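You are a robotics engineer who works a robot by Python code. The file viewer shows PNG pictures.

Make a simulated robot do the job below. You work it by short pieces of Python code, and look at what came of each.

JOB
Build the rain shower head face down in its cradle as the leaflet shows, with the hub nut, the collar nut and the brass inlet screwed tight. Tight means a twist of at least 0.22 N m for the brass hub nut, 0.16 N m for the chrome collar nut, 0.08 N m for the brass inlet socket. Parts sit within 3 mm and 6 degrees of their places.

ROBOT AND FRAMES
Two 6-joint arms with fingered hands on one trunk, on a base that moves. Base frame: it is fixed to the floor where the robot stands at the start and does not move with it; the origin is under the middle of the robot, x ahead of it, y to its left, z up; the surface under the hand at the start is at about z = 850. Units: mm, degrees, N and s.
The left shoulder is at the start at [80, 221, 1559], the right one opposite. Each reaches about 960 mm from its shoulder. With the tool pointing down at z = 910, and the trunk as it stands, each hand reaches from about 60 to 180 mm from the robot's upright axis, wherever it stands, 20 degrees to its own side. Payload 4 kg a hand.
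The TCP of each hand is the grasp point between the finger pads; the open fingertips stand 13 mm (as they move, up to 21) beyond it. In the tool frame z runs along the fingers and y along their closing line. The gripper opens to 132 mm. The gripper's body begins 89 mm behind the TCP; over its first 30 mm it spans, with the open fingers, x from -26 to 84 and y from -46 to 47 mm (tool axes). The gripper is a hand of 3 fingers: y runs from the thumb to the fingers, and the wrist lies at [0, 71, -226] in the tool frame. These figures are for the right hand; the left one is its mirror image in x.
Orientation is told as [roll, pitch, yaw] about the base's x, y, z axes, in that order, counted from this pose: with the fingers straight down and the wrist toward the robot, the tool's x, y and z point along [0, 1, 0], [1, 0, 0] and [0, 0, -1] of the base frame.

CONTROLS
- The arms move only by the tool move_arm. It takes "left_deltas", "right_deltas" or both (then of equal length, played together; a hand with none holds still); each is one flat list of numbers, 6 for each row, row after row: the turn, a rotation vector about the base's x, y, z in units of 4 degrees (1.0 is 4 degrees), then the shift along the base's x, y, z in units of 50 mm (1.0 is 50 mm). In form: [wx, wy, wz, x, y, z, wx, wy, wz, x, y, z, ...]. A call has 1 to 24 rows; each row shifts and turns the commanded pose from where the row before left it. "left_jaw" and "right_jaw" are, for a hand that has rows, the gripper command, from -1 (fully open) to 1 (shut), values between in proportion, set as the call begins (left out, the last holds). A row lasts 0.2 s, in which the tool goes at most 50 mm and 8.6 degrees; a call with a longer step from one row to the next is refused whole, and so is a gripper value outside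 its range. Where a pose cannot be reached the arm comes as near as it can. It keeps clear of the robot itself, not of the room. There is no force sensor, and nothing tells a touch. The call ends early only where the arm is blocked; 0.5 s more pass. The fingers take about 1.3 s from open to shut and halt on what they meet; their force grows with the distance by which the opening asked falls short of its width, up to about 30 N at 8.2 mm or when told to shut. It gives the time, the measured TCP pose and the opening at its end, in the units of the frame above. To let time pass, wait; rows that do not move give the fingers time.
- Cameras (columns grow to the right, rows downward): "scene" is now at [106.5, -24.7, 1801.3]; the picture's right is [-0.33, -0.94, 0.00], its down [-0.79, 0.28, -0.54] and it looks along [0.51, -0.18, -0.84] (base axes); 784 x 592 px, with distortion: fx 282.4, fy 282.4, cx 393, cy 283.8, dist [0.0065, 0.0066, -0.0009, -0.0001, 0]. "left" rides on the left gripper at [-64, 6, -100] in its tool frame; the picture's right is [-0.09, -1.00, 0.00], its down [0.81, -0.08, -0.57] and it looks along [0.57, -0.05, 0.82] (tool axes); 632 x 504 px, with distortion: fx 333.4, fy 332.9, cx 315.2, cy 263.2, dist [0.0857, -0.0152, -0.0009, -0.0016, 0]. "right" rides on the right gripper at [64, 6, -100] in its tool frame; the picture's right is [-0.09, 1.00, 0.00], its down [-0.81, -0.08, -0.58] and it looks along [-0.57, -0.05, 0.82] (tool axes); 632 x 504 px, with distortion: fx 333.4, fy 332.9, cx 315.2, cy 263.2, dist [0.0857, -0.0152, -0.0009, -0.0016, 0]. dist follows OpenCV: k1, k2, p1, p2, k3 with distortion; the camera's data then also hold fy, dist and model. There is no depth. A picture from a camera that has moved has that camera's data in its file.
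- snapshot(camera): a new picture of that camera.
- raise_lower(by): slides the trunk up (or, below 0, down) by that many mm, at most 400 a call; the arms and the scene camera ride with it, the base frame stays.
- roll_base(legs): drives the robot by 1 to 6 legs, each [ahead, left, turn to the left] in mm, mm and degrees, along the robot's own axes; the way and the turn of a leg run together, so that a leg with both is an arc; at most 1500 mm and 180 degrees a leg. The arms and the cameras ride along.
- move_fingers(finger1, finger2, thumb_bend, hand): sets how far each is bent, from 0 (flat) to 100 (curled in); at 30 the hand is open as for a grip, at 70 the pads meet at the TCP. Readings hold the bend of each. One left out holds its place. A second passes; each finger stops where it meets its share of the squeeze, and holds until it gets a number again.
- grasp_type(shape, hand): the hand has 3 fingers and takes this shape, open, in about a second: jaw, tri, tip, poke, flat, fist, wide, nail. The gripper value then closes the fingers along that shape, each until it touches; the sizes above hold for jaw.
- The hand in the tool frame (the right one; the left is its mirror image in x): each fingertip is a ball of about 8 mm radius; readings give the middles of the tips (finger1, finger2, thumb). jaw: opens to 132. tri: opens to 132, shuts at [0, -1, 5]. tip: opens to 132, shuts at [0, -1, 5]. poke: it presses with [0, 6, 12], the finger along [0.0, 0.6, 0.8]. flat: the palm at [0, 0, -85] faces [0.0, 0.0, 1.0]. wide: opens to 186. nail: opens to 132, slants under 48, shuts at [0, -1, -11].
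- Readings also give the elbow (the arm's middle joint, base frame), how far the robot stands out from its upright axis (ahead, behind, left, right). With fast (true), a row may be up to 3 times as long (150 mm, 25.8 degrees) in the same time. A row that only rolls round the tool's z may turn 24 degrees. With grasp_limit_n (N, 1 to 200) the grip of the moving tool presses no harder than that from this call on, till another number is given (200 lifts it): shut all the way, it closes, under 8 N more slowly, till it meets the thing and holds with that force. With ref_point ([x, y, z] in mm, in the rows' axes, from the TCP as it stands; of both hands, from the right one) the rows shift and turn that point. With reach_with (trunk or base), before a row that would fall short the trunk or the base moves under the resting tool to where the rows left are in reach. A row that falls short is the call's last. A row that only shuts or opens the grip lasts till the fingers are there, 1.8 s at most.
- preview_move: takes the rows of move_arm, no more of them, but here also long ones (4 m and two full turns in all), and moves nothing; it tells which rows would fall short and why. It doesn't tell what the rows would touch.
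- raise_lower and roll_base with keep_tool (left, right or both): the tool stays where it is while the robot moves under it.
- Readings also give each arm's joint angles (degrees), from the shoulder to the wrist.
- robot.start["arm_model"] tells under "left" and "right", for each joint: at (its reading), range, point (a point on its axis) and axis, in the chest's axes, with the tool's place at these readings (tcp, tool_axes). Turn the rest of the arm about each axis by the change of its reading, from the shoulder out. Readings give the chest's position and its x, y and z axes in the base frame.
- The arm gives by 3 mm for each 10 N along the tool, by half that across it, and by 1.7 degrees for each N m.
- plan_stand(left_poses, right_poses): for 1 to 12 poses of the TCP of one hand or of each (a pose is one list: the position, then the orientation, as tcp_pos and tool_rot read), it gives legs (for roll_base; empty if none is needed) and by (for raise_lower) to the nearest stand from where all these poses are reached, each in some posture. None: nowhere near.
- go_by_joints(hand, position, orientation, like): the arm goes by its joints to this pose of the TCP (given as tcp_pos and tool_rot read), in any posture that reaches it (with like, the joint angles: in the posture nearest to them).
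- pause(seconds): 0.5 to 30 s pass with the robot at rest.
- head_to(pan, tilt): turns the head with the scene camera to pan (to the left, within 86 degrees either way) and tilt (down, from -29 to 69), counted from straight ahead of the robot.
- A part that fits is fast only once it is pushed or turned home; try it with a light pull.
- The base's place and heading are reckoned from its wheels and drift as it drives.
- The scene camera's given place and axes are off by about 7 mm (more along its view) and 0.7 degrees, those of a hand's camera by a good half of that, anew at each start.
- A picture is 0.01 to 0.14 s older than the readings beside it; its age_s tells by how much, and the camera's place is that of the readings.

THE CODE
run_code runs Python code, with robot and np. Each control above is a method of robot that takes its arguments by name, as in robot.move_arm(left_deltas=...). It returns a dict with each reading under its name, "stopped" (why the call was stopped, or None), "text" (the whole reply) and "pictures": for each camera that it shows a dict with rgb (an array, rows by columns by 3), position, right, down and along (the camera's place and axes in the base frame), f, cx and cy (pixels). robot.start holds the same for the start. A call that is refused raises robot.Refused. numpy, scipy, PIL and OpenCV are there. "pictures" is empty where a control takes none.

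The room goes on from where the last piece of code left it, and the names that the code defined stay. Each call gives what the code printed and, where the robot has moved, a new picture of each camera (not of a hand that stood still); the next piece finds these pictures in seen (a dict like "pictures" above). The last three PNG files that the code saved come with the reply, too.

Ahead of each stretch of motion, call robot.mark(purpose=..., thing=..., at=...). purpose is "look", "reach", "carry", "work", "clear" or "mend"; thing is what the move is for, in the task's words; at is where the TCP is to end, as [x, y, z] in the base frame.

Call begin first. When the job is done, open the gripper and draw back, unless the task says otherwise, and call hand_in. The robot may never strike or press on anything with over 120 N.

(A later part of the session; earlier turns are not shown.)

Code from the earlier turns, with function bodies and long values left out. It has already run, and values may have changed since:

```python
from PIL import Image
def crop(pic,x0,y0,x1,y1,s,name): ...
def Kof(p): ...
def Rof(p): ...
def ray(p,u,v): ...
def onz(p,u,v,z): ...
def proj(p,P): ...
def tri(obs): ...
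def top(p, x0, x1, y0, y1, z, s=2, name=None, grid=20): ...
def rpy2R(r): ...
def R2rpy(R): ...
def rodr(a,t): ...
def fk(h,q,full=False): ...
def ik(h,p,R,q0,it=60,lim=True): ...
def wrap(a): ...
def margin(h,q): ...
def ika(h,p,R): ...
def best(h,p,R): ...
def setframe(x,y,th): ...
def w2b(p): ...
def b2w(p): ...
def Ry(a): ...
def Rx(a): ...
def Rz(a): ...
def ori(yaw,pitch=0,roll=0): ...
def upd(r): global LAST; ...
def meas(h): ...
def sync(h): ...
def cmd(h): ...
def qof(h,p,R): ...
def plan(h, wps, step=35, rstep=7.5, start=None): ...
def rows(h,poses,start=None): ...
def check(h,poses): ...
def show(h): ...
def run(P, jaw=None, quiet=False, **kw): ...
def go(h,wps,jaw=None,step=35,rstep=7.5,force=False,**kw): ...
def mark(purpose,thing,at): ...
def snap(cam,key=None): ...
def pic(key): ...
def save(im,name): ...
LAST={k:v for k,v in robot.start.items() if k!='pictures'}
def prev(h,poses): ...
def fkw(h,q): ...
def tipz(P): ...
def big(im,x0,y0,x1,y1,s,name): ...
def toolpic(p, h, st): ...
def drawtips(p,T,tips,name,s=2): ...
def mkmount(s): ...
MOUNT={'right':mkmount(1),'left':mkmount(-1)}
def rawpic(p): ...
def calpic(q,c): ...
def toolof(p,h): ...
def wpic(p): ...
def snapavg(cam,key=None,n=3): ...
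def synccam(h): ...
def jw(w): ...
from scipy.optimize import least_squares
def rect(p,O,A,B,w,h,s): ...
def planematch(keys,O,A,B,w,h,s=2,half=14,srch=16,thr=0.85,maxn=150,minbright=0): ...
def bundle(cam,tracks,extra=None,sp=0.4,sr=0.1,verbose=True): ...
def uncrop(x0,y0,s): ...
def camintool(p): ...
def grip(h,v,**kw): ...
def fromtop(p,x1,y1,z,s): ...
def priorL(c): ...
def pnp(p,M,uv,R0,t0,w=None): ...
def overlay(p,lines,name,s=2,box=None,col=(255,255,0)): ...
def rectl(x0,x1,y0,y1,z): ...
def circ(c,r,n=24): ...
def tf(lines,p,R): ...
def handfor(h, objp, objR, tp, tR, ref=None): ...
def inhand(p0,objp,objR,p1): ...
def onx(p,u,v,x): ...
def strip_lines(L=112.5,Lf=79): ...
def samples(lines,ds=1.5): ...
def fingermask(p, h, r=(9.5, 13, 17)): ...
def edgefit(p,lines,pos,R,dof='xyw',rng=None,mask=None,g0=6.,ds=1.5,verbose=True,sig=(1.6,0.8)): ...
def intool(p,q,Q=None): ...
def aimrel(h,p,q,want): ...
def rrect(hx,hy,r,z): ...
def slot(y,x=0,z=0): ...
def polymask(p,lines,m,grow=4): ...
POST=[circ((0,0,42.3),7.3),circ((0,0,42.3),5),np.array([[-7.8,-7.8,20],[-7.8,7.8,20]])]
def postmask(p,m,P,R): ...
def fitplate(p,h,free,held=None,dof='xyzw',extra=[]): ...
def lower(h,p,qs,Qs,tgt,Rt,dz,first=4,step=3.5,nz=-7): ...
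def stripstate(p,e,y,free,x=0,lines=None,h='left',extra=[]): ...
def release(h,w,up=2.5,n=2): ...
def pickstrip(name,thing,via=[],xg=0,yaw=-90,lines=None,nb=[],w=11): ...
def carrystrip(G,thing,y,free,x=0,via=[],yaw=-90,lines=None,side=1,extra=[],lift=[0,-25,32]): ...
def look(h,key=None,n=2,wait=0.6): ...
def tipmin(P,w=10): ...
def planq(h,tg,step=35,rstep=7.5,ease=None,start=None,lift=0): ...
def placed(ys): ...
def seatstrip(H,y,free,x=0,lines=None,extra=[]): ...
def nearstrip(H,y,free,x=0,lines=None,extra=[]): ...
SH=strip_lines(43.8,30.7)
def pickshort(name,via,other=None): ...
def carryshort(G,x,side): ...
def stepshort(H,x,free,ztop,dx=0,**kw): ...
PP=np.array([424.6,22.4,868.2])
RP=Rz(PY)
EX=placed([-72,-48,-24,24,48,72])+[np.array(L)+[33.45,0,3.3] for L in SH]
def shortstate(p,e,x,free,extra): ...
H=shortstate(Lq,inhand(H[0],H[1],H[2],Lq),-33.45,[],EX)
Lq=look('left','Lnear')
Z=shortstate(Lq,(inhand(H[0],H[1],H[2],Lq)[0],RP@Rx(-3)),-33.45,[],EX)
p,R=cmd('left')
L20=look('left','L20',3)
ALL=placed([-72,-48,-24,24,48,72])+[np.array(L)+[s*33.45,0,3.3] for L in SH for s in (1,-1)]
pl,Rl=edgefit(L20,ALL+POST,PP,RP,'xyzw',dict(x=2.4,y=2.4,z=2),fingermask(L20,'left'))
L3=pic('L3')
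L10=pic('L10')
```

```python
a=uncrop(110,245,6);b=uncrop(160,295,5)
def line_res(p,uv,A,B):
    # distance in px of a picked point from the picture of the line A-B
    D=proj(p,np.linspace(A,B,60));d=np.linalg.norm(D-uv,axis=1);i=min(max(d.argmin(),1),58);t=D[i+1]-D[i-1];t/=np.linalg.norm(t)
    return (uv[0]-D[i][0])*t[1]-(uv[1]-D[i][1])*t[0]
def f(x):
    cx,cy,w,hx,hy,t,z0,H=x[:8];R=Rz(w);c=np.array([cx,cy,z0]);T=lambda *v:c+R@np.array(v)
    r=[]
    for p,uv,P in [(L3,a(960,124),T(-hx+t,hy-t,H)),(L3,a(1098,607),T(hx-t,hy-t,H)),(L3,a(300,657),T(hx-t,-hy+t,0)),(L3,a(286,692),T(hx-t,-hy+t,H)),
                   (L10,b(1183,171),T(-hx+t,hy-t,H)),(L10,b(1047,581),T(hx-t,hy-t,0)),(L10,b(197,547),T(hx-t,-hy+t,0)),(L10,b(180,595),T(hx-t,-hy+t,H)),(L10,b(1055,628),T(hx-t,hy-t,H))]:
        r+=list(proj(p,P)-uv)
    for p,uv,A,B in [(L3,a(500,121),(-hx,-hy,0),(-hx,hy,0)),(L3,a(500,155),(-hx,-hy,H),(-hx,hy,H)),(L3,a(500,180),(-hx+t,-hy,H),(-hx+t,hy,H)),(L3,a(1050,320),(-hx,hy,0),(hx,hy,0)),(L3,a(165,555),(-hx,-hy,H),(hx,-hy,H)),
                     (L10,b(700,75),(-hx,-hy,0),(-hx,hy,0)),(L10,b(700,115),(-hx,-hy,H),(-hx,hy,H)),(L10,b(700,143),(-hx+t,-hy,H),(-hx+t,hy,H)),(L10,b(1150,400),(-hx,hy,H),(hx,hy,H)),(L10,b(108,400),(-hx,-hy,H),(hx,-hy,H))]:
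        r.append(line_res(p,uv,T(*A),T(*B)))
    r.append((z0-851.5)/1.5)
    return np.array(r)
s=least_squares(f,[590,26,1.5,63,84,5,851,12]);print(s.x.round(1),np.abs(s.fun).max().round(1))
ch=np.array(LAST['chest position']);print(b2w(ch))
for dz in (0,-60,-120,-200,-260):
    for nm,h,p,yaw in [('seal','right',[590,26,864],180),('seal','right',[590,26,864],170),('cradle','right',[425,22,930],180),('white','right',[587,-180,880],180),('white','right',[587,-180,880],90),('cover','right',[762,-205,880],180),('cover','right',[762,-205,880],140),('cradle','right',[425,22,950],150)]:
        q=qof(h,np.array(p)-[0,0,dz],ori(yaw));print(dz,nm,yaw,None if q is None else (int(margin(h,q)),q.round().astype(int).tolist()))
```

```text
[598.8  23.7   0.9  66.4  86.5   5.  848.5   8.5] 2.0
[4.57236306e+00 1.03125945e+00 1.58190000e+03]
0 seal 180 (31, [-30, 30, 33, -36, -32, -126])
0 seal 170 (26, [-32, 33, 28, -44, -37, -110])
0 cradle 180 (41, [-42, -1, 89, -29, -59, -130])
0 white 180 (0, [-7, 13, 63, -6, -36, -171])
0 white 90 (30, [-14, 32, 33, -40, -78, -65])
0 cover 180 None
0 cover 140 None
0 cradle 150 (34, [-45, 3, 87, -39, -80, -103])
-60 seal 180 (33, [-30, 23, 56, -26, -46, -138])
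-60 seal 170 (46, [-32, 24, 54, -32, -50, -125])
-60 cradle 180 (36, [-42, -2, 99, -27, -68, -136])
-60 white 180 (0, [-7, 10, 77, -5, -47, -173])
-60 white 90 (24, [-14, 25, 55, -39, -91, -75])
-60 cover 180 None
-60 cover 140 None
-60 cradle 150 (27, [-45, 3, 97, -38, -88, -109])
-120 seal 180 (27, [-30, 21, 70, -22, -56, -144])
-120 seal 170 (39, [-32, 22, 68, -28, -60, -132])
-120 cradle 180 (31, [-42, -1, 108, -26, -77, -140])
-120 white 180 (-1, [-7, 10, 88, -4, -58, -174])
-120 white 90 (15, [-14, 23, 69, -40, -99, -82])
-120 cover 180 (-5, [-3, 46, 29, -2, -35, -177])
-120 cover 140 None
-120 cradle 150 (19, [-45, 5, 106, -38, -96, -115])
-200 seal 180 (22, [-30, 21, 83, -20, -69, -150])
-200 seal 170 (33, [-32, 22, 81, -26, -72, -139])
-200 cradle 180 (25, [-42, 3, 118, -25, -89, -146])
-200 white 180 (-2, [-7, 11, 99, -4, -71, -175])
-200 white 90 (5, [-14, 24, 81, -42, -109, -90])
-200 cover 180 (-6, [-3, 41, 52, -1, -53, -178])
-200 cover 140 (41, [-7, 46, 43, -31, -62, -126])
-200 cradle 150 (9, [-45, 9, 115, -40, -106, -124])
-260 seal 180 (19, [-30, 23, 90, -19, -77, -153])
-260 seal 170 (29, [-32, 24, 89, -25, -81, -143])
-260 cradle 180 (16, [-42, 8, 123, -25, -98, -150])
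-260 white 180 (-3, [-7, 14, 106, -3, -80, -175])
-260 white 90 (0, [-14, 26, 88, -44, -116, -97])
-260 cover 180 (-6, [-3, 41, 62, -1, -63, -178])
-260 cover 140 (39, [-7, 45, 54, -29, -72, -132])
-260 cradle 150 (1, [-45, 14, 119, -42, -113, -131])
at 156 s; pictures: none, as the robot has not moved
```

```python
for dz in (-90,):
    for h,T in (('left',cmd('left')),('right',cmd('right')),('left',([597,24,852],ori(91))),('left',([597,24,910],ori(91))),('left',([425,22,930],ori(91)))):
        q=qof(h,np.array(T[0])-[0,0,dz],T[1]);print(h,None if q is None else (int(margin(h,q)),q.round().astype(int).tolist()))
SEAL=np.array([596.5,24,851.]);
mark('reach','seal frame',SEAL+[0,0,2])
r=upd(robot.raise_lower(by=-90,keep_tool='both'));show('left');show('right');print(b2w(r['chest position']))
r=upd(robot.grasp_type(shape='wide',hand='left'));print(r['left_fingertips'],r['left_gripper_width'],r['left_bend'])
show('left')
```

```text
left (21, [-16, 2, 108, 38, -94, 117])
right (12, [7, -3, 124, -39, -102, -109])
left (41, [-12, 25, 56, 40, -74, 95])
left (33, [-12, 23, 68, 39, -82, 103])
left (28, [-19, -3, 106, 37, -87, 115])
left t 158.1 tcp [454.2  28.9 981.6] rpy [ 0.  -0.4 90.7] err [-0.8 -1.1  6.6] [ 0.4  0.  -0.3] w 8.7 bend [68.0, 68.0, 68.0] stop None
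right t 158.1 tcp [ 443.8 -343.  1038.6] rpy [-10.   -0.1  88.7] err [ 2.5 -1.2  0.5] [-0.1  0.1  0. ] w 132.0 bend [30.0, 30.0, 30.0] stop None
[4.23100852e+00 5.27794375e-01 1.49520000e+03]
[[-12.1, 100.2, -12.5], [11.6, 98.8, -9.7], [0.1, -101.6, -12.9]] 183.3 [3.0, 6.0, 25.0]
left t 158.9 tcp [453.6  28.  979.5] rpy [ 0.1 -0.4 90.7] err [-1.4 -2.   4.5] [ 0.4  0.1 -0.3] w 183.3 bend [3.0, 6.0, 25.0] stop None
at 159 s; pictures: scene, left
```

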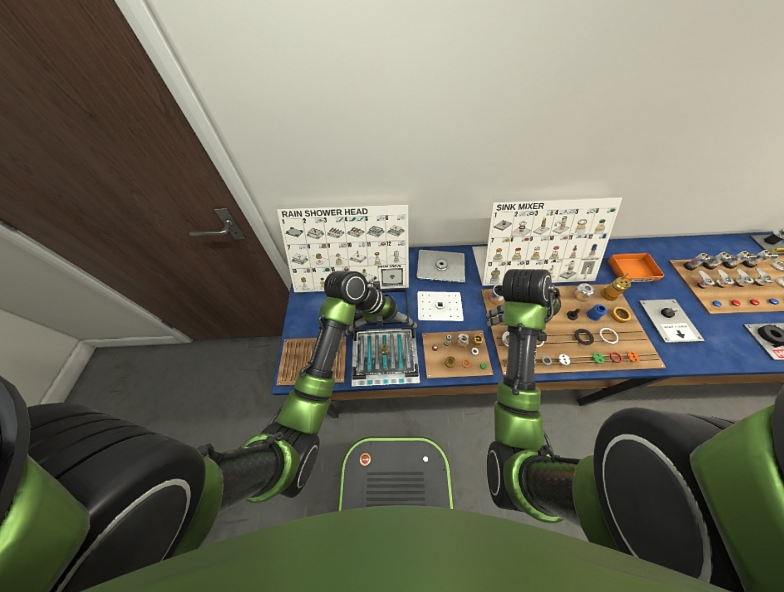

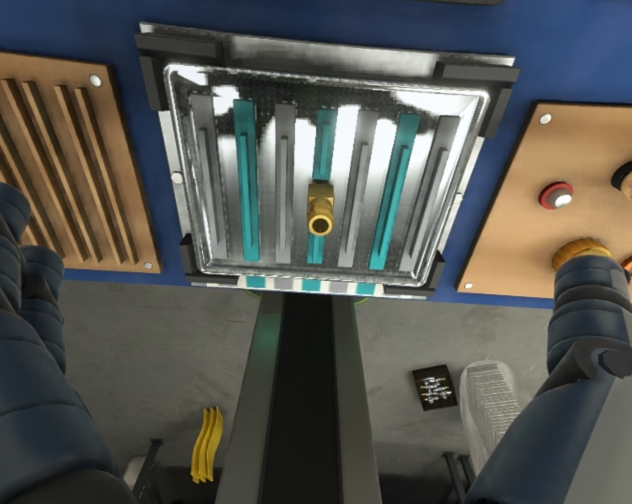

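```python
L21=look('left','L21',3,wait=0)
pl,Rl=edgefit(L21,ALL+POST,PP,RP,'xyzw',dict(x=2.4,y=2.4,z=2))
overlay(L21,tf([rrect(69,89,5,6),rrect(66.5,86.5,2.5,6)],pl,Rl),'b.png',3.5,(130,10,530,300))
go('left',[([560,24,935],ori(91),35),([596.5,24,885],ori(90.9),25)],jaw=-1)
L22=look('left','L22',3)
def seal_lines(hx=65.6,hy=85.5,t=5,H=8.5): return [rrect(hx,hy,3,H),rectl(-hx+t,hx-t,-hy+t,hy-t,H)]
overlay(L22,tf(seal_lines(),SEAL,Rz(0.9)),'a.png',2,(0,0,632,400))
```

```text
left cam-tcp [452.6  27.9 979.3] [ 0.1 -0.3 90.6] err [-2.4 -2.1  4.3] [ 0.3  0.1 -0.4] tips [[-12.1, 100.2, -12.5], [11.6, 98.8, -9.7], [0.1, -101.6, -12.9]]
fit [424.4  22.3 868.5] [0.  0.  1.5] shift [-0.2 -0.1  0.3  0.4] score 0.74 n 1950
left t 160.9 tcp [595.4  23.6 888.2] rpy [ 0.3 -0.3 90.5] err [-1.1 -0.4  3.2] [ 0.3  0.3 -0.4] w 185.0 bend [2.0, 2.0, 22.0] stop None
left cam-tcp [594.4  23.4 888.7] [ 0.1 -0.3 90.6] err [-2.1 -0.6  3.7] [ 0.3  0.1 -0.3] tips [[-12.1, 101.9, -13.5], [12.3, 102.0, -13.0], [-0.2, -102.5, -14.1]]
at 162 s; pictures: scene, left, b.png, a.png
```

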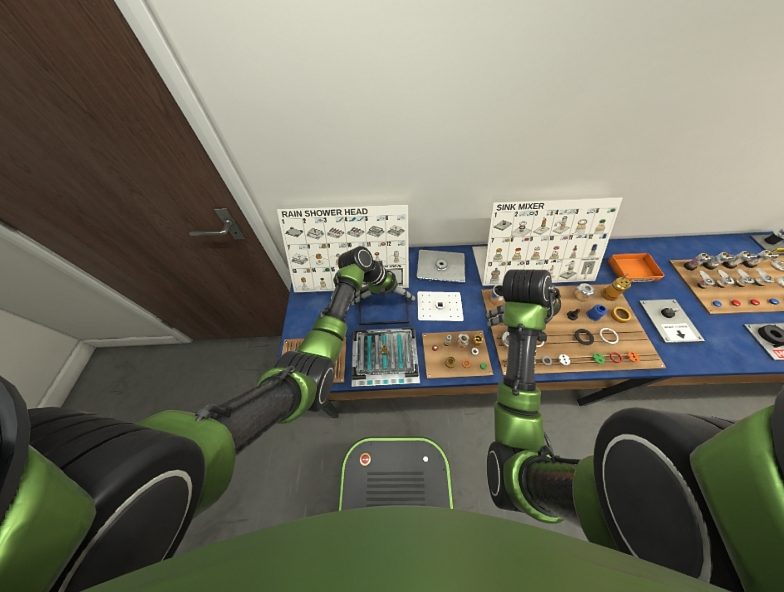

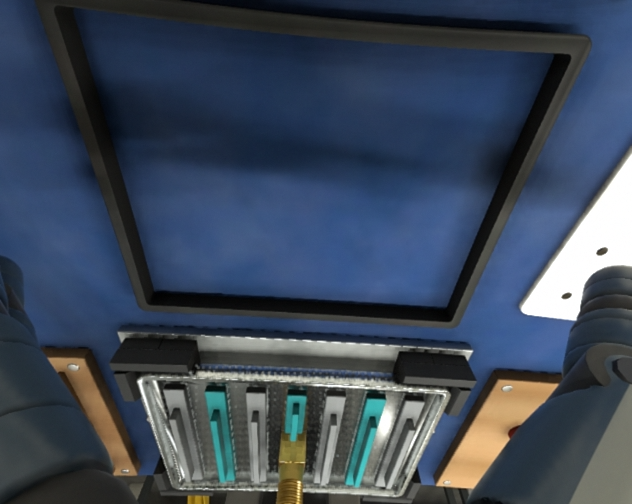

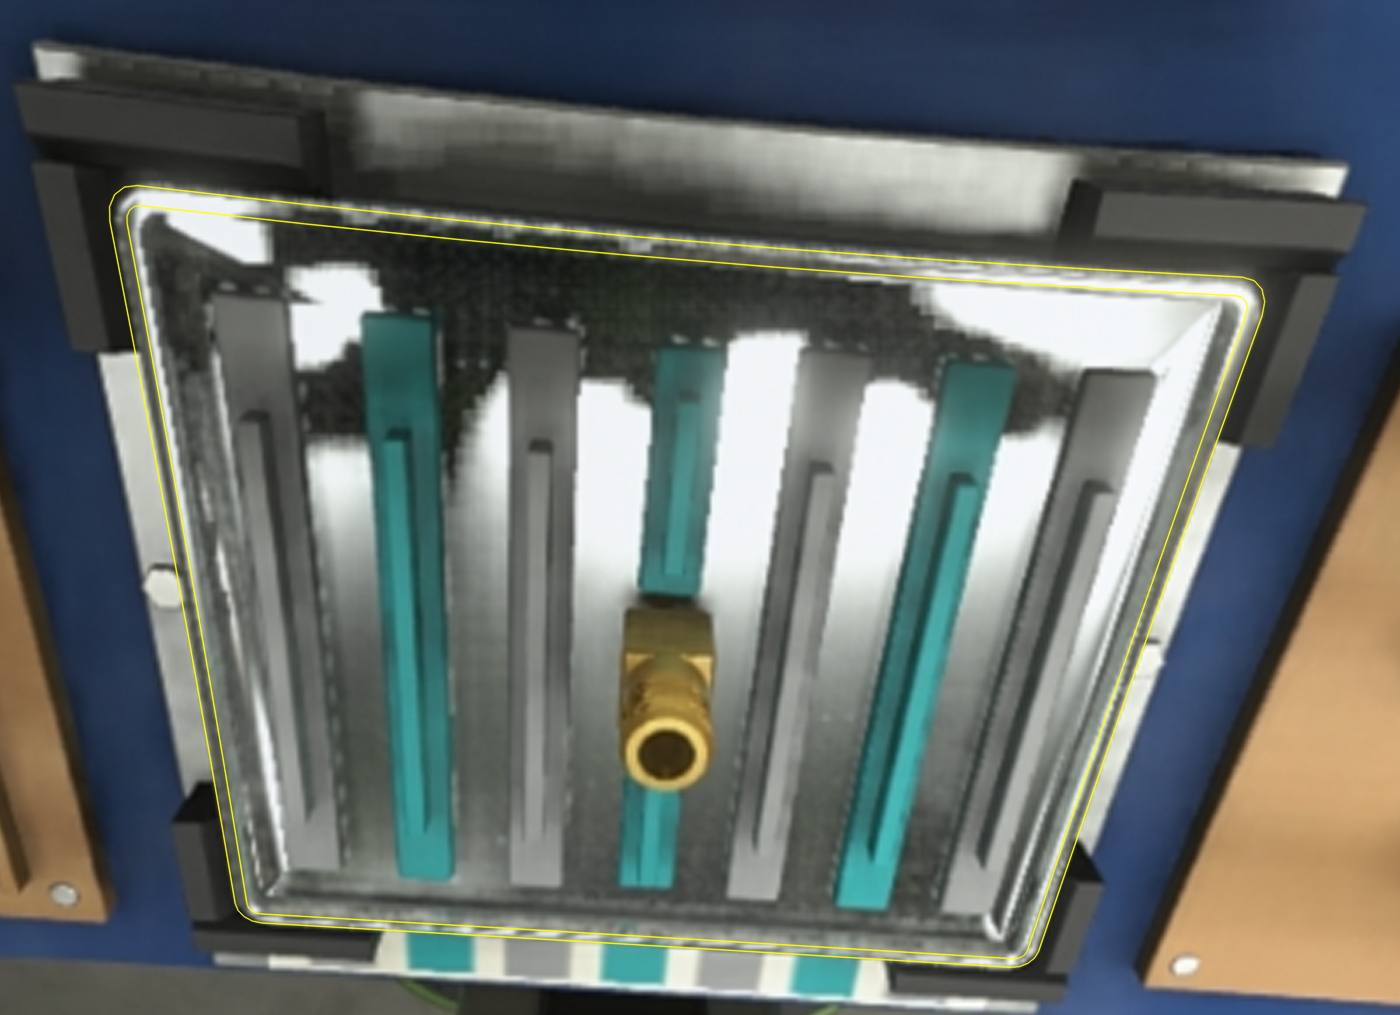

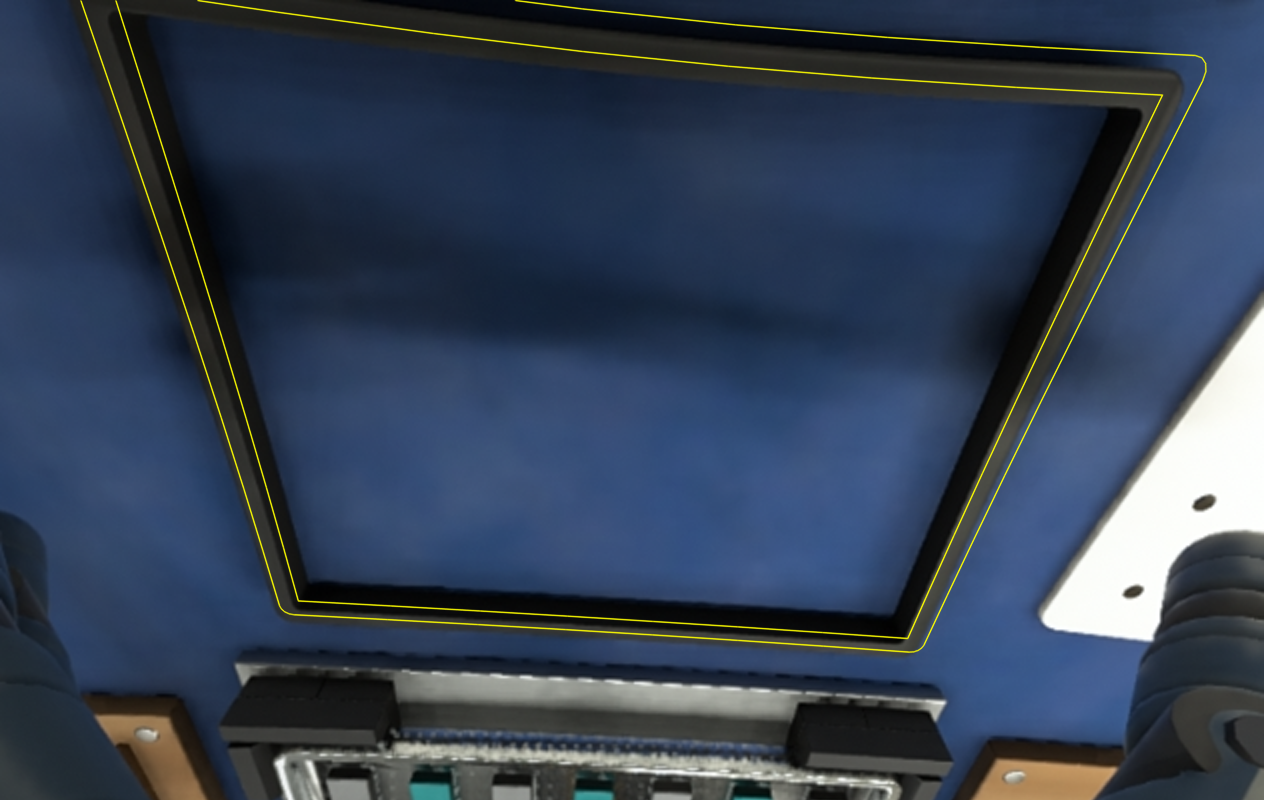

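```python
c2=uncrop(0,0,2)
def f2(x):
    cx,cy,w,hx,hy,t,z0,H=x[:8];R=Rz(w);c=np.array([cx,cy,z0]);T=lambda *v:c+R@np.array(v)
    r=list(f(x)[:-1])
    for uv,P in [((1141,110),T(hx-t,-hy+t,H)),((110,10),T(hx-t,hy-t,H)),((298,601),T(-hx+t,hy-t,H)),((903,636),T(-hx+t,-hy+t,H)),((310,583),T(-hx+t,hy-t,0)),((893,614),T(-hx+t,-hy+t,0))]:
        r+=list(proj(L22,P)-c2(*uv))
    return np.array(r)
s=least_squares(f2,[590,26,1.5,63,84,5,851,12]);print(s.x.round(1),np.abs(s.fun).max().round(1))
cx,cy,w,hx,hy,t,z0,Hs=s.x
SL=seal_lines(hx,hy,t,Hs)+[np.array([[-hx+t,-hy+t,0],[-hx+t,hy-t,0]]),np.array([[-hx+t,-hy+t,0],[hx-t,-hy+t,0]]),np.array([[-hx+t,hy-t,0],[hx-t,hy-t,0]])]
qf,Qf=edgefit(L22,SL,np.array([cx,cy,z0]),Rz(w),'xyzw',dict(x=1.2,y=1.2,z=1),g0=3)
print(intool(L22,qf))
overlay(L22,tf(SL,qf,Qf),'a.png',2,(0,0,632,340))
```

```text
[595.3  25.    1.1  65.1  85.6   5.5 851.2   8.2] 2.8
fit [595.   25.5 852.2] [0.  0.  1.2] shift [-0.3  0.5  1.   0.1] score 0.69 n 996
[-0.69972431  1.83981438 36.49008953]
at 162 s; pictures: a.png
```

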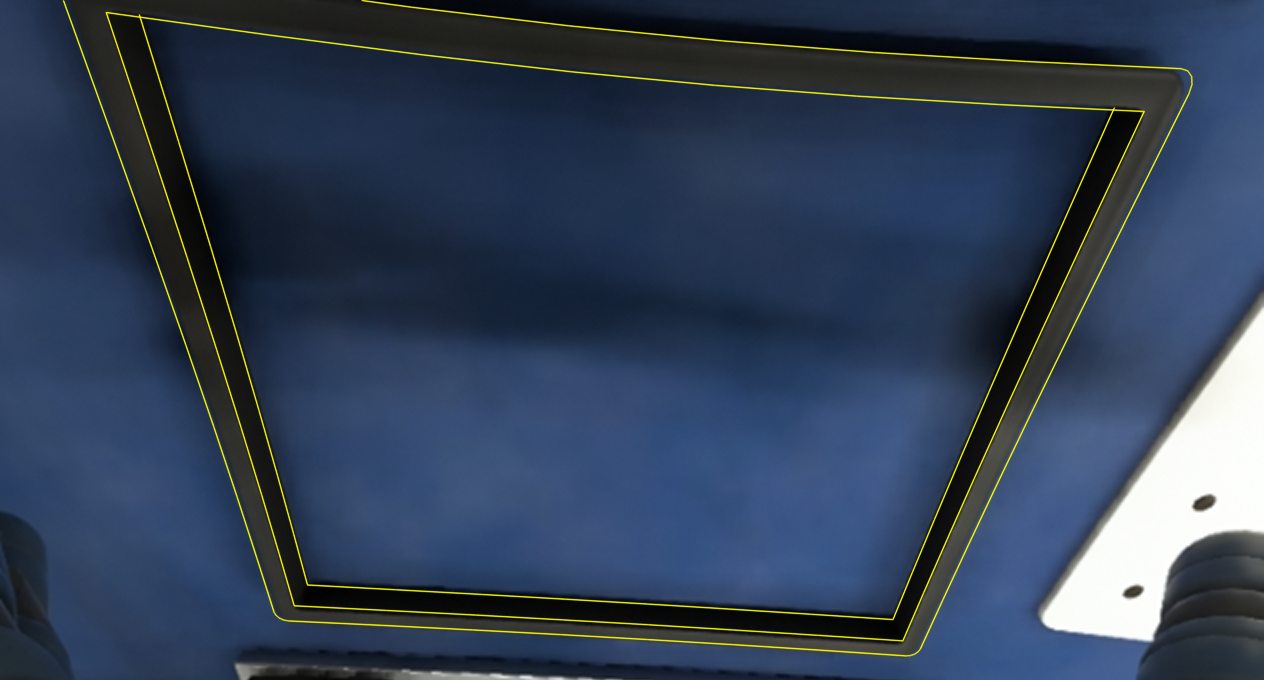

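```python
t=aimrel('left',L22,qf,[0,0,12]);p,R=cmd('left');R=Rz(0.6)@R
go('left',[(t,R,9)],jaw=1-2*177/186.)
L23=look('left','L23',3)
qf,Qf=edgefit(L23,SL,qf,Qf,'xyzw',dict(x=1.8,y=1.8,z=2),fingermask(L23,'left'),g0=3);print(intool(L23,qf))
overlay(L23,tf(SL,qf,Qf),'a.png',2,(0,0,632,400))
```

```text
left t 162.8 tcp [594.9  26.7 865. ] rpy [-0.2 -0.3 91. ] err [-2.2  0.7  4.5] [ 0.3 -0.2 -0.5] w 180.5 bend [7.0, 7.0, 28.0] stop None
left cam-tcp [596.   25.4 865.2] [-0.3 -0.3 91.1] err [-1.1 -0.6  4.7] [ 0.3 -0.3 -0.4] tips [[-12.1, 97.3, -8.8], [11.9, 97.8, -8.5], [-0.2, -97.6, -10.8]]
fit [596.1  25.  852.4] [0.  0.  1.3] shift [ 1.2 -0.5  0.2  0.1] score 0.64 n 979
[-0.0598075  -0.42096041 12.78964745]
at 163 s; pictures: scene, left, a.png
```

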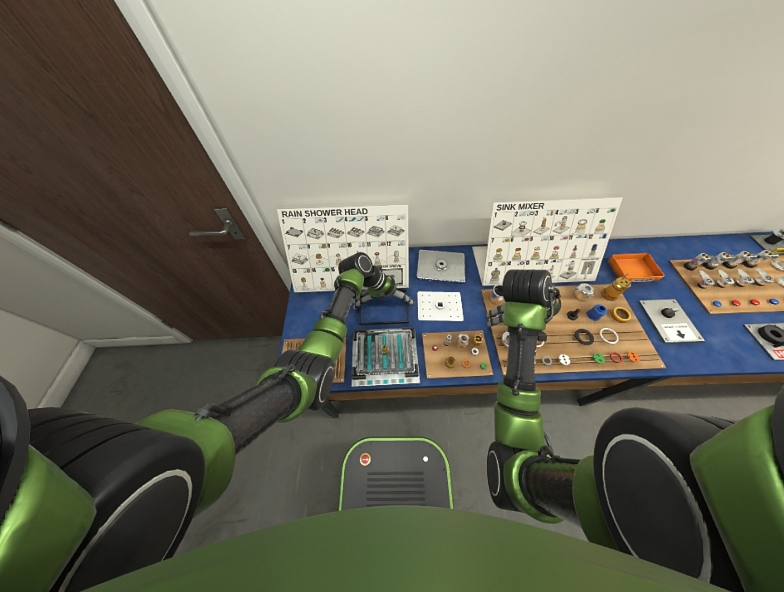

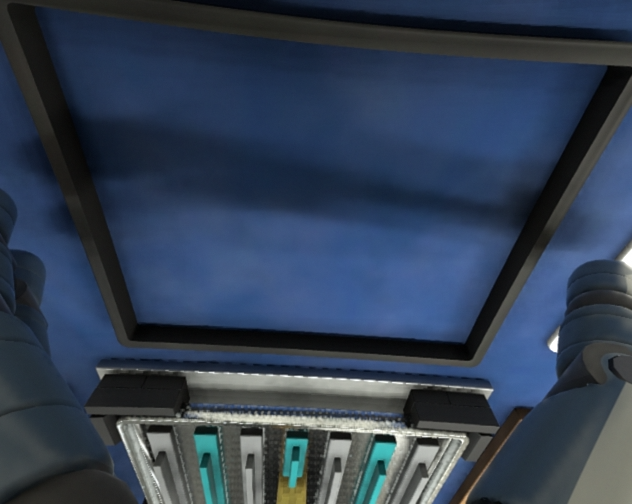

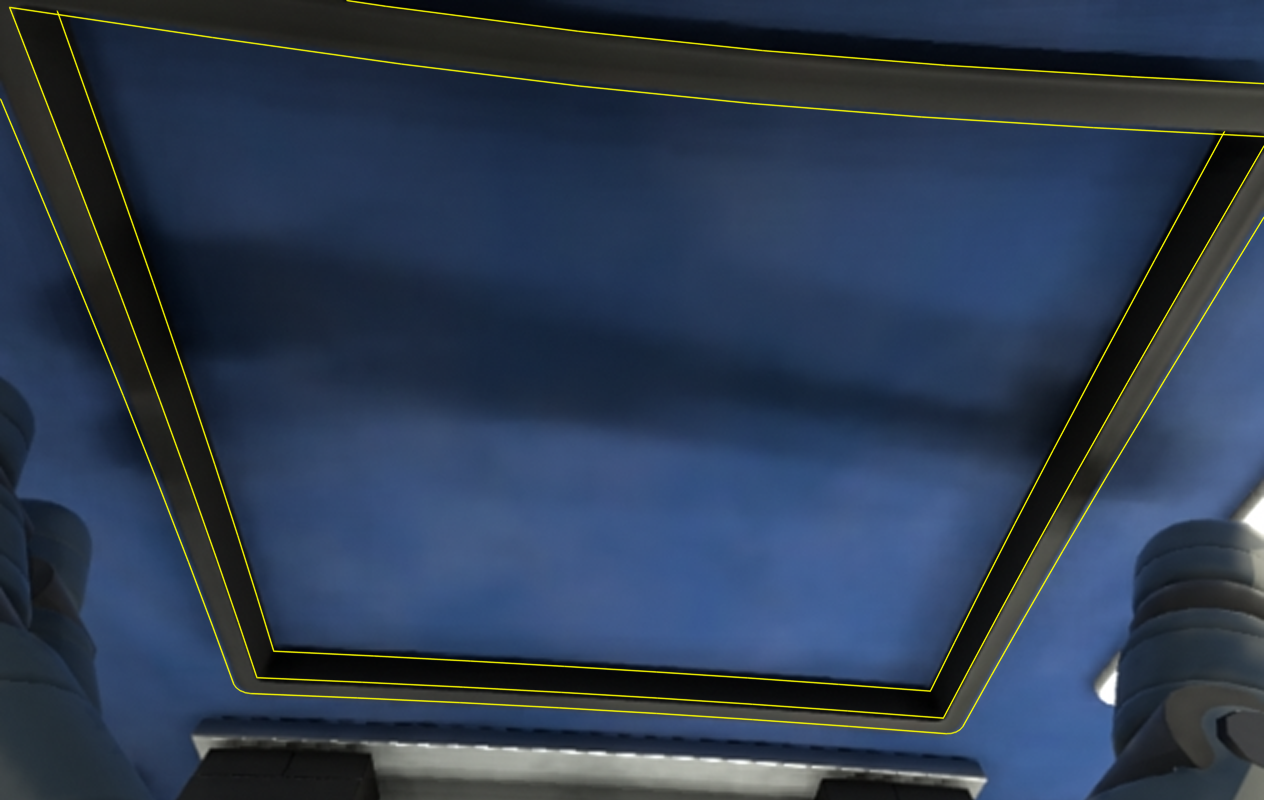

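```python
t=aimrel('left',L23,qf,[0,0,2.6]);p,R=cmd('left');R=Rx(1.0)@R
go('left',[(t,R,5)],quiet=True)
run({'left':[cmd('left')]},{'left':1},grasp_limit_n=12)
L24=look('left','L24',2,wait=0)
qf,Qf=edgefit(L24,SL,qf,Qf,'xyzw',dict(x=1.8,y=1.8,z=2),fingermask(L24,'left'),g0=3);print(intool(L24,qf))
if 164<LAST['left_gripper_width']<175:
    mark('carry','seal frame',slot(0,0,8))
    p,R=cmd('left');go('left',[(p+[0,0,5],None,2.5),(p+[-3,0,16],None,6)])
    L25=look('left','L25',2)
    q2,Q2=edgefit(L25,SL,*inhand(L24,qf,Qf,L25),'xyzrpw',dict(x=1.2,y=1.2,z=3),fingermask(L25,'left'),g0=3);print(intool(L25,q2))
    overlay(L25,tf(SL,q2,Q2),'a.png',2,(0,0,632,400))
```

```text
left t 165.9 tcp [595.   24.2 856.8] rpy [-0.2 -0.9 91.1] err [-2.2 -1.4  6.5] [-0.1 -0.2 -0.4] w 165.7 bend [13.0, 13.0, 31.0] stop None
left cam-tcp [596.3  24.  856.8] [-0.3 -0.8 91.2] err [-0.9 -1.6  6.4] [-0.2 -0.3 -0.3] tips [[-12.2, 92.0, -7.1], [11.7, 91.7, -6.8], [0.3, -92.1, -7.0]]
fit [597.1  25.8 853. ] [0.  0.  1.2] shift [ 1.   0.8  0.6 -0.1] score 0.59 n 915
[-0.8100467   1.73729264  3.77044282]
left t 167.3 tcp [591.9  25.  871.7] rpy [-0.1 -1.  91.1] err [-2.3 -0.6  5.4] [ 0.  -0.1 -0.4] w 153.7 bend [20.0, 20.0, 31.0] stop None
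left cam-tcp [592.6  24.7 870.1] [-0.3 -1.  91.2] err [-1.7 -0.9  3.8] [ 0.1 -0.2 -0.3] tips [[-11.3, 75.2, 4.5], [11.9, 74.6, 4.8], [0.2, -72.9, 2.9]]
fit [596.6  29.1 863.5] [-0.6 -0.6  1.6] shift [ 3.3  2.6 -2.9 -0.8 -0.7  0.4] score 0.51 n 765
[-4.1243868   4.18286769  6.73819447]
at 169 s; pictures: scene, left, a.png
```

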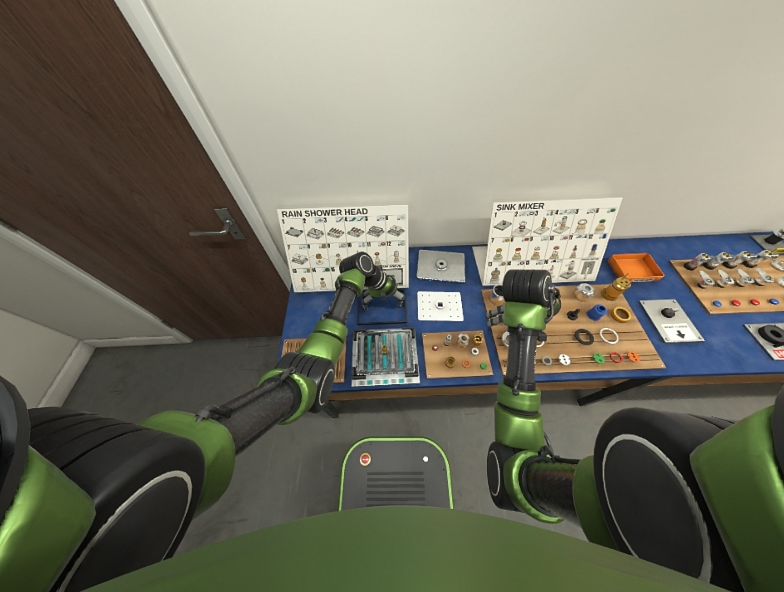

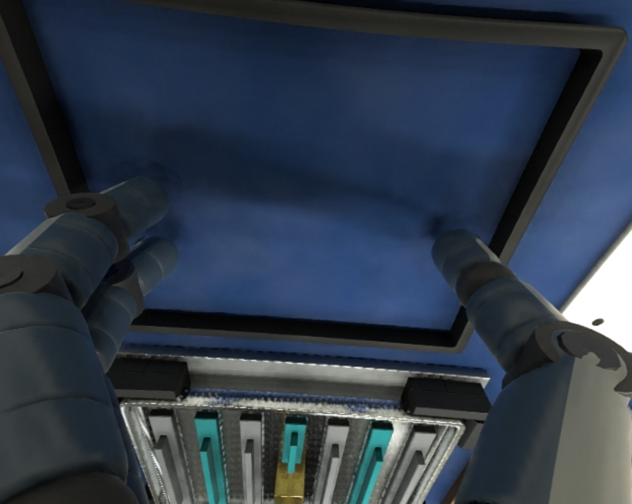

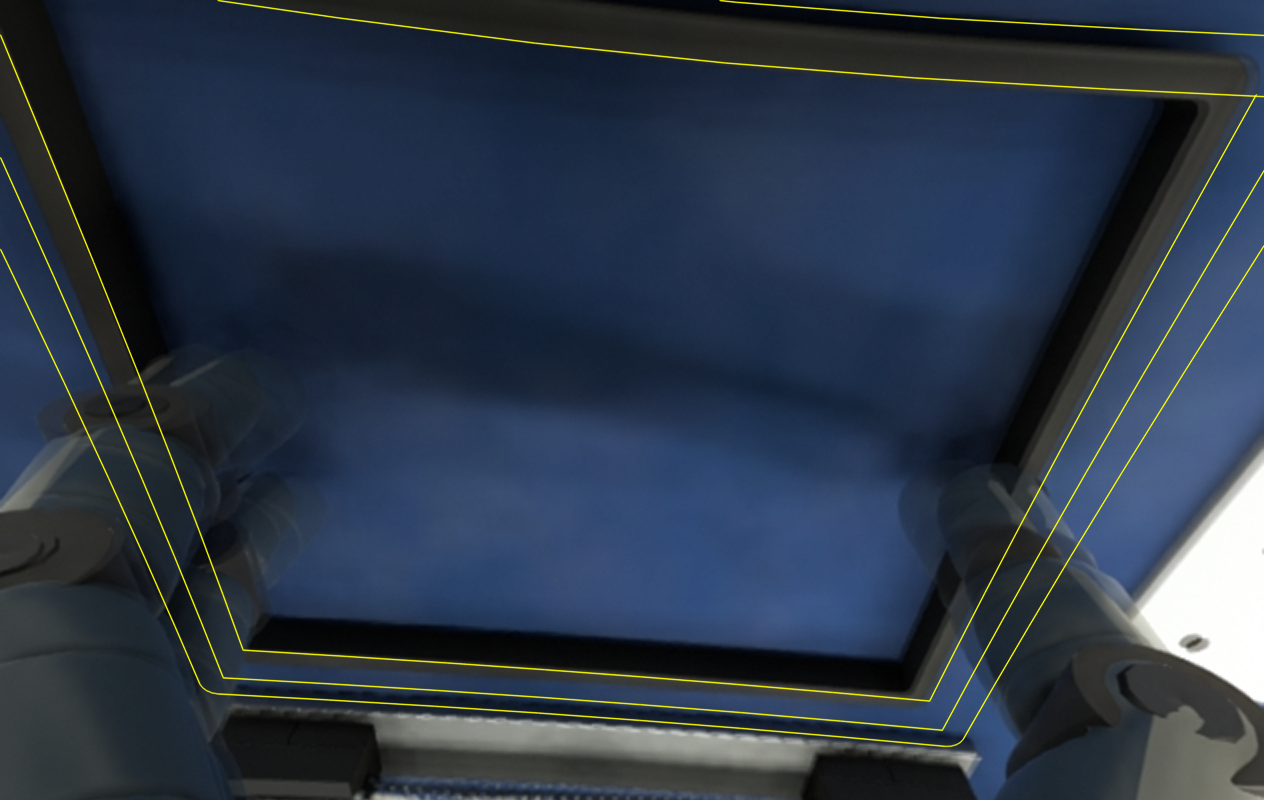

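```python
L26=look('left','L26',2,wait=0.5);show('left')
qf,Qf=edgefit(L26,SL,np.array([596,25.5,852.]),Rz(1.2),'xyzw',dict(x=3,y=3,z=2),fingermask(L26,'left'),g0=3)
T=camintool(L24);drawtips(L24,T,L24['tips'],'a.png',2)
im=np.array(Image.open('a.png')).astype(float);save(np.clip(255*(im/255)**0.6,0,255).astype(np.uint8)[250:],'a.png')
S=snapavg('scene','S26')
```

```text
left cam-tcp [592.7  24.4 870.5] [-0.3 -1.1 91.2] err [-1.5 -1.2  4.1] [ 0.1 -0.3 -0.3] tips [[-11.9, 20.1, 5.1], [12.3, 22.2, 5.7], [-0.5, -15.7, 3.9]]
left t 171.9 tcp [592.7  25.1 870.7] rpy [-0.2 -1.  91.2] err [-1.6 -0.5  4.4] [ 0.  -0.2 -0.3] w 19.3 bend [62.0, 62.0, 66.0] stop None
fit [596.1  25.9 852.4] [0.  0.  1.1] shift [ 0.1  0.4  0.4 -0.1] score 0.58 n 595
at 172 s; pictures: scene, left, a.png
```

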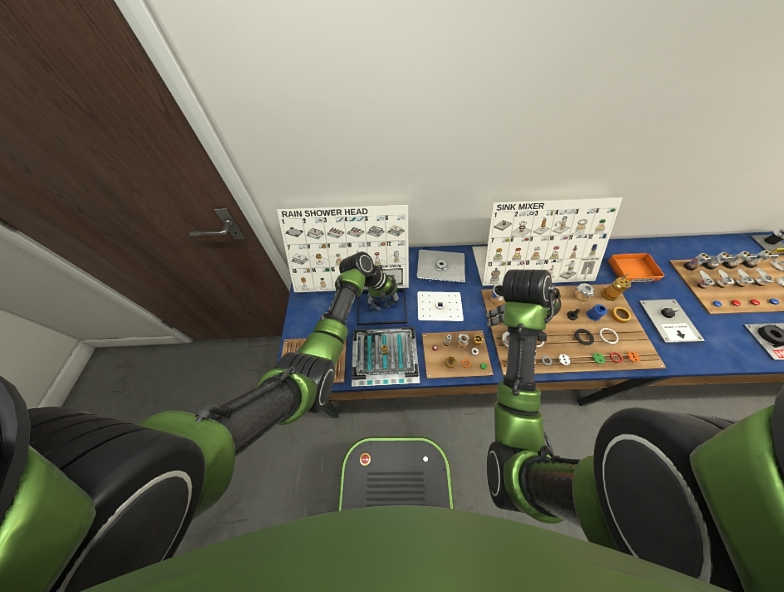

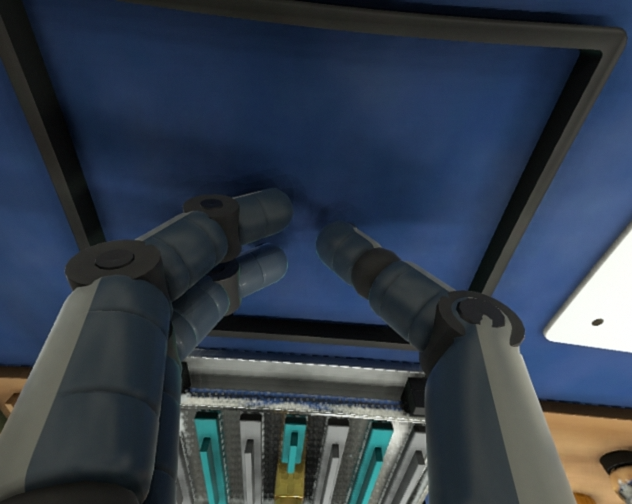

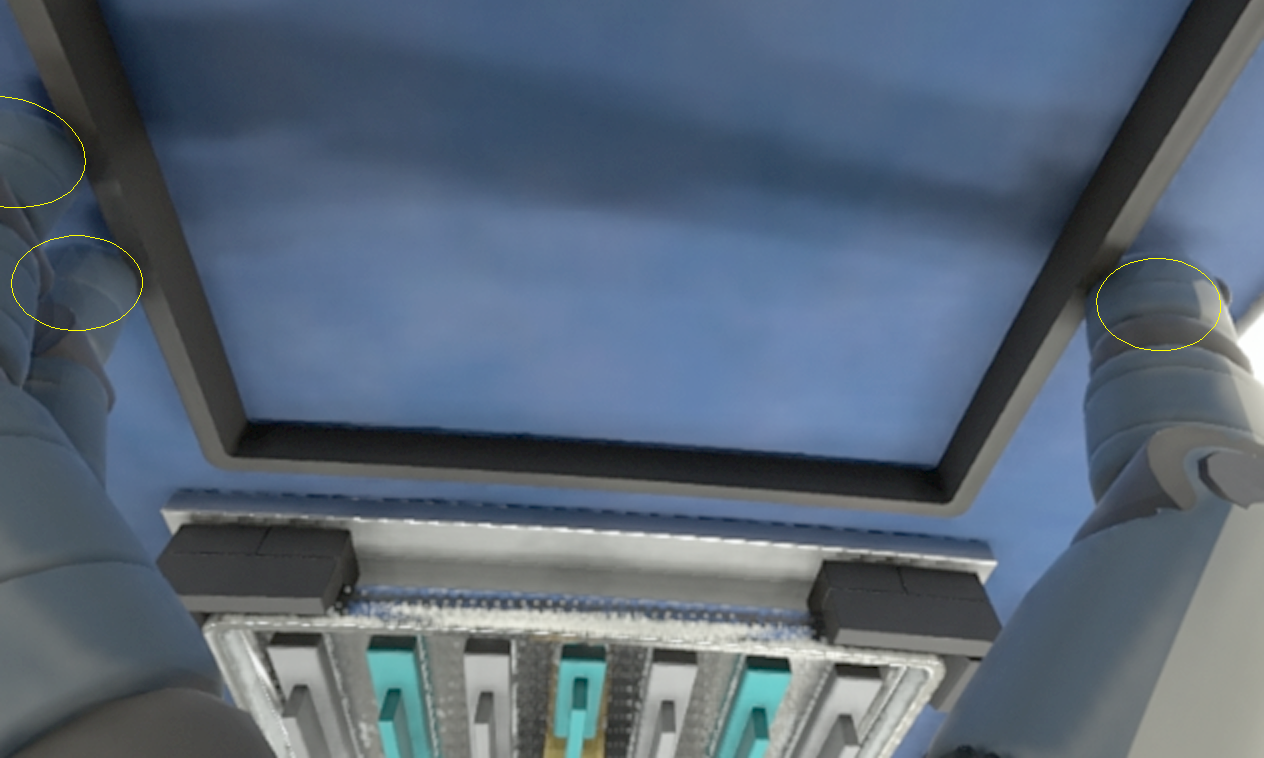

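```python
def campose(h,tgt,az,el,dist,roll=0,off=0):
    # tool pose whose camera looks at tgt (off: degrees toward the picture's top)
    d=np.array([np.cos(np.radians(el))*np.cos(np.radians(az)),np.cos(np.radians(el))*np.sin(np.radians(az)),-np.sin(np.radians(el))])
    up=np.array([0,0,1.]);dn=up-d*(up@d);dn/=np.linalg.norm(dn);rt=np.cross(dn,d)
    Rc=np.array([rt,dn,d]);Rc=Rz(roll)@Rc;Rc=Rx(off)@Rc
    R=Rc.T@MOUNT[h][1];return np.array(tgt)-d*dist-R@MOUNT[h][0],R
for az in (-90,-105,-120,-135):
  for roll in (-20,0,20):
    T=campose('left',[425,22,905],az,28,270,roll,0)
    o=[]
    for dz in (90,0,-110):
        q=qof('left',T[0]-[0,0,dz],T[1]);o.append(None if q is None else (int(margin('left',q)),q.round().astype(int).tolist()))
    print(az,roll,T[0].round(),tipmin([T],132),o)
```

```text
-90 -20 [427. 158. 972.] [929] [(43, [16, -20, 103, 62, -51, 128]), (27, [16, -22, 120, 53, -59, 143]), (11, [16, -18, 136, 46, -72, 160])]
-90 0 [425. 158. 972.] [950] [(9, [11, -16, 105, 38, -55, 162]), (0, [11, -16, 120, 33, -67, 172]), (-4, [11, -11, 135, 30, -84, -177])]
-90 20 [423. 158. 972.] [940] [(-1, [8, -10, 102, 23, -67, -174]), (4, [8, -9, 116, 21, -81, -168]), (11, [8, -3, 130, 21, -99, -161])]
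-105 -20 [462. 153. 972.] [929] [(49, [16, -10, 95, 63, -65, 122]), (35, [16, -11, 110, 58, -72, 136]), (19, [16, -7, 126, 55, -83, 152])]
-105 0 [460. 153. 972.] [950] [(21, [11, -6, 96, 44, -65, 150]), (11, [11, -6, 111, 40, -76, 161]), (0, [11, -1, 125, 39, -91, 173])]
-105 20 [459. 154. 972.] [940] [(-1, [7, -1, 93, 28, -72, 173]), (-7, [7, 0, 107, 27, -86, -180]), (0, [7, 6, 120, 28, -102, -171])]
-120 -20 [494. 139. 972.] [929] [(39, [13, 1, 83, 64, -76, 116]), (32, [13, 0, 99, 62, -83, 130]), (23, [13, 4, 114, 61, -92, 146])]
-120 0 [493. 140. 972.] [950] [(31, [8, 4, 85, 47, -73, 140]), (20, [8, 4, 100, 45, -84, 151]), (8, [8, 8, 114, 45, -97, 164])]
-120 20 [492. 140. 972.] [940] [(10, [4, 8, 82, 32, -77, 162]), (2, [4, 9, 96, 31, -90, 169]), (-6, [4, 14, 109, 32, -105, 179])]
-135 -20 [522. 117. 972.] [929] [(30, [9, 12, 70, 64, -84, 109]), (23, [9, 10, 87, 64, -91, 123]), (16, [9, 13, 102, 65, -99, 139])]
-135 0 [521. 118. 972.] [950] [(35, [4, 13, 73, 49, -80, 130]), (24, [4, 13, 89, 48, -90, 142]), (13, [4, 17, 102, 49, -102, 155])]
-135 20 [520. 119. 972.] [940] [(21, [0, 17, 70, 34, -80, 150]), (13, [0, 17, 85, 33, -93, 159]), (3, [0, 21, 98, 35, -107, 168])]
at 172 s; pictures: none, as the robot has not moved
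```

```python
OBS=campose('left',[425,22,905],-105,28,285,-12,0);print(OBS[0].round(),tipmin([OBS],132))
R3=snapavg('right','R3',3)
synccam('right')
p,R=cmd('left');A=(p+[0,0,40],R)
PL=plan('left',[(A[0],A[1],14)])+planq('left',OBS,30,7,start=A)
TA=(np.array([455,-150,985.]),ori(135))
PR=planq('right',TA,25,5)
check('left',PL);check('right',PR);print(tipmin(PL,132),tipmin(PR,132))
mark('mend','seal frame',[533,25,864])
run({'left':PL,'right':PR},{'left':1-2*132/186.,'right':-1})
R4=look('right','R4',3);L27=look('left','L27',3,wait=0)
pl,Rl=edgefit(L27,ALL+POST,PP,RP,'xyzw',dict(x=2.4,y=2.4,z=2),fingermask(L27,'left'))
overlay(L27,tf(ALL+POST,pl,Rl),'a.png',2.5,(130,100,530,380))
```

```text
[465. 166. 979.] [944]
left rows 13 min margin 25 max joint step 4 end q [16, -8, 111, 51, -75, 146] 
right rows 10 min margin 14 max joint step 3 end q [-22, -3, 114, -36, -92, -122] 
[866, 879, 893, 892, 891, 892, 894, 898, 904, 911, 920, 931, 944] [1018, 1012, 1007, 1002, 997, 992, 986, 981, 976, 972]
left t 176.2 tcp [462.8 166.  983.8] rpy [ 25.4  12.8 154.5] err [-1.9  0.3  5. ] [0.  0.1 0. ] w 130.9 bend [30.0, 30.0, 30.0] stop None
right t 176.2 tcp [ 455.9 -149.7  985.3] rpy [ -0.2   0.  134.8] err [0.9 0.3 0.3] [ 0.1 -0.1 -0.2] w 132.0 bend [30.0, 30.0, 30.0] stop None
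right cam-tcp [ 455.8 -150.8  984.9] [-1.000e-01 -1.000e-01  1.347e+02] err [ 0.8 -0.8 -0.1] [ 0.1 -0.  -0.3] tips [[11.9, 73.9, 5.0], [-12.1, 74.1, 5.2], [0.7, -76.0, 3.4]]
left cam-tcp [462.9 163.9 983.6] [ 25.4  12.8 154.5] err [-1.8 -1.8  4.9] [-0.   0.1  0.1] tips [[-12.4, 73.9, 5.1], [11.6, 74.9, 5.1], [0.1, -74.4, 4.3]]
fit [424.8  22.1 871.4] [0.  0.  1.6] shift [ 0.2 -0.3  3.2  0.4] score 0.80 n 1950
at 177 s; pictures: scene, right, left, a.png
```

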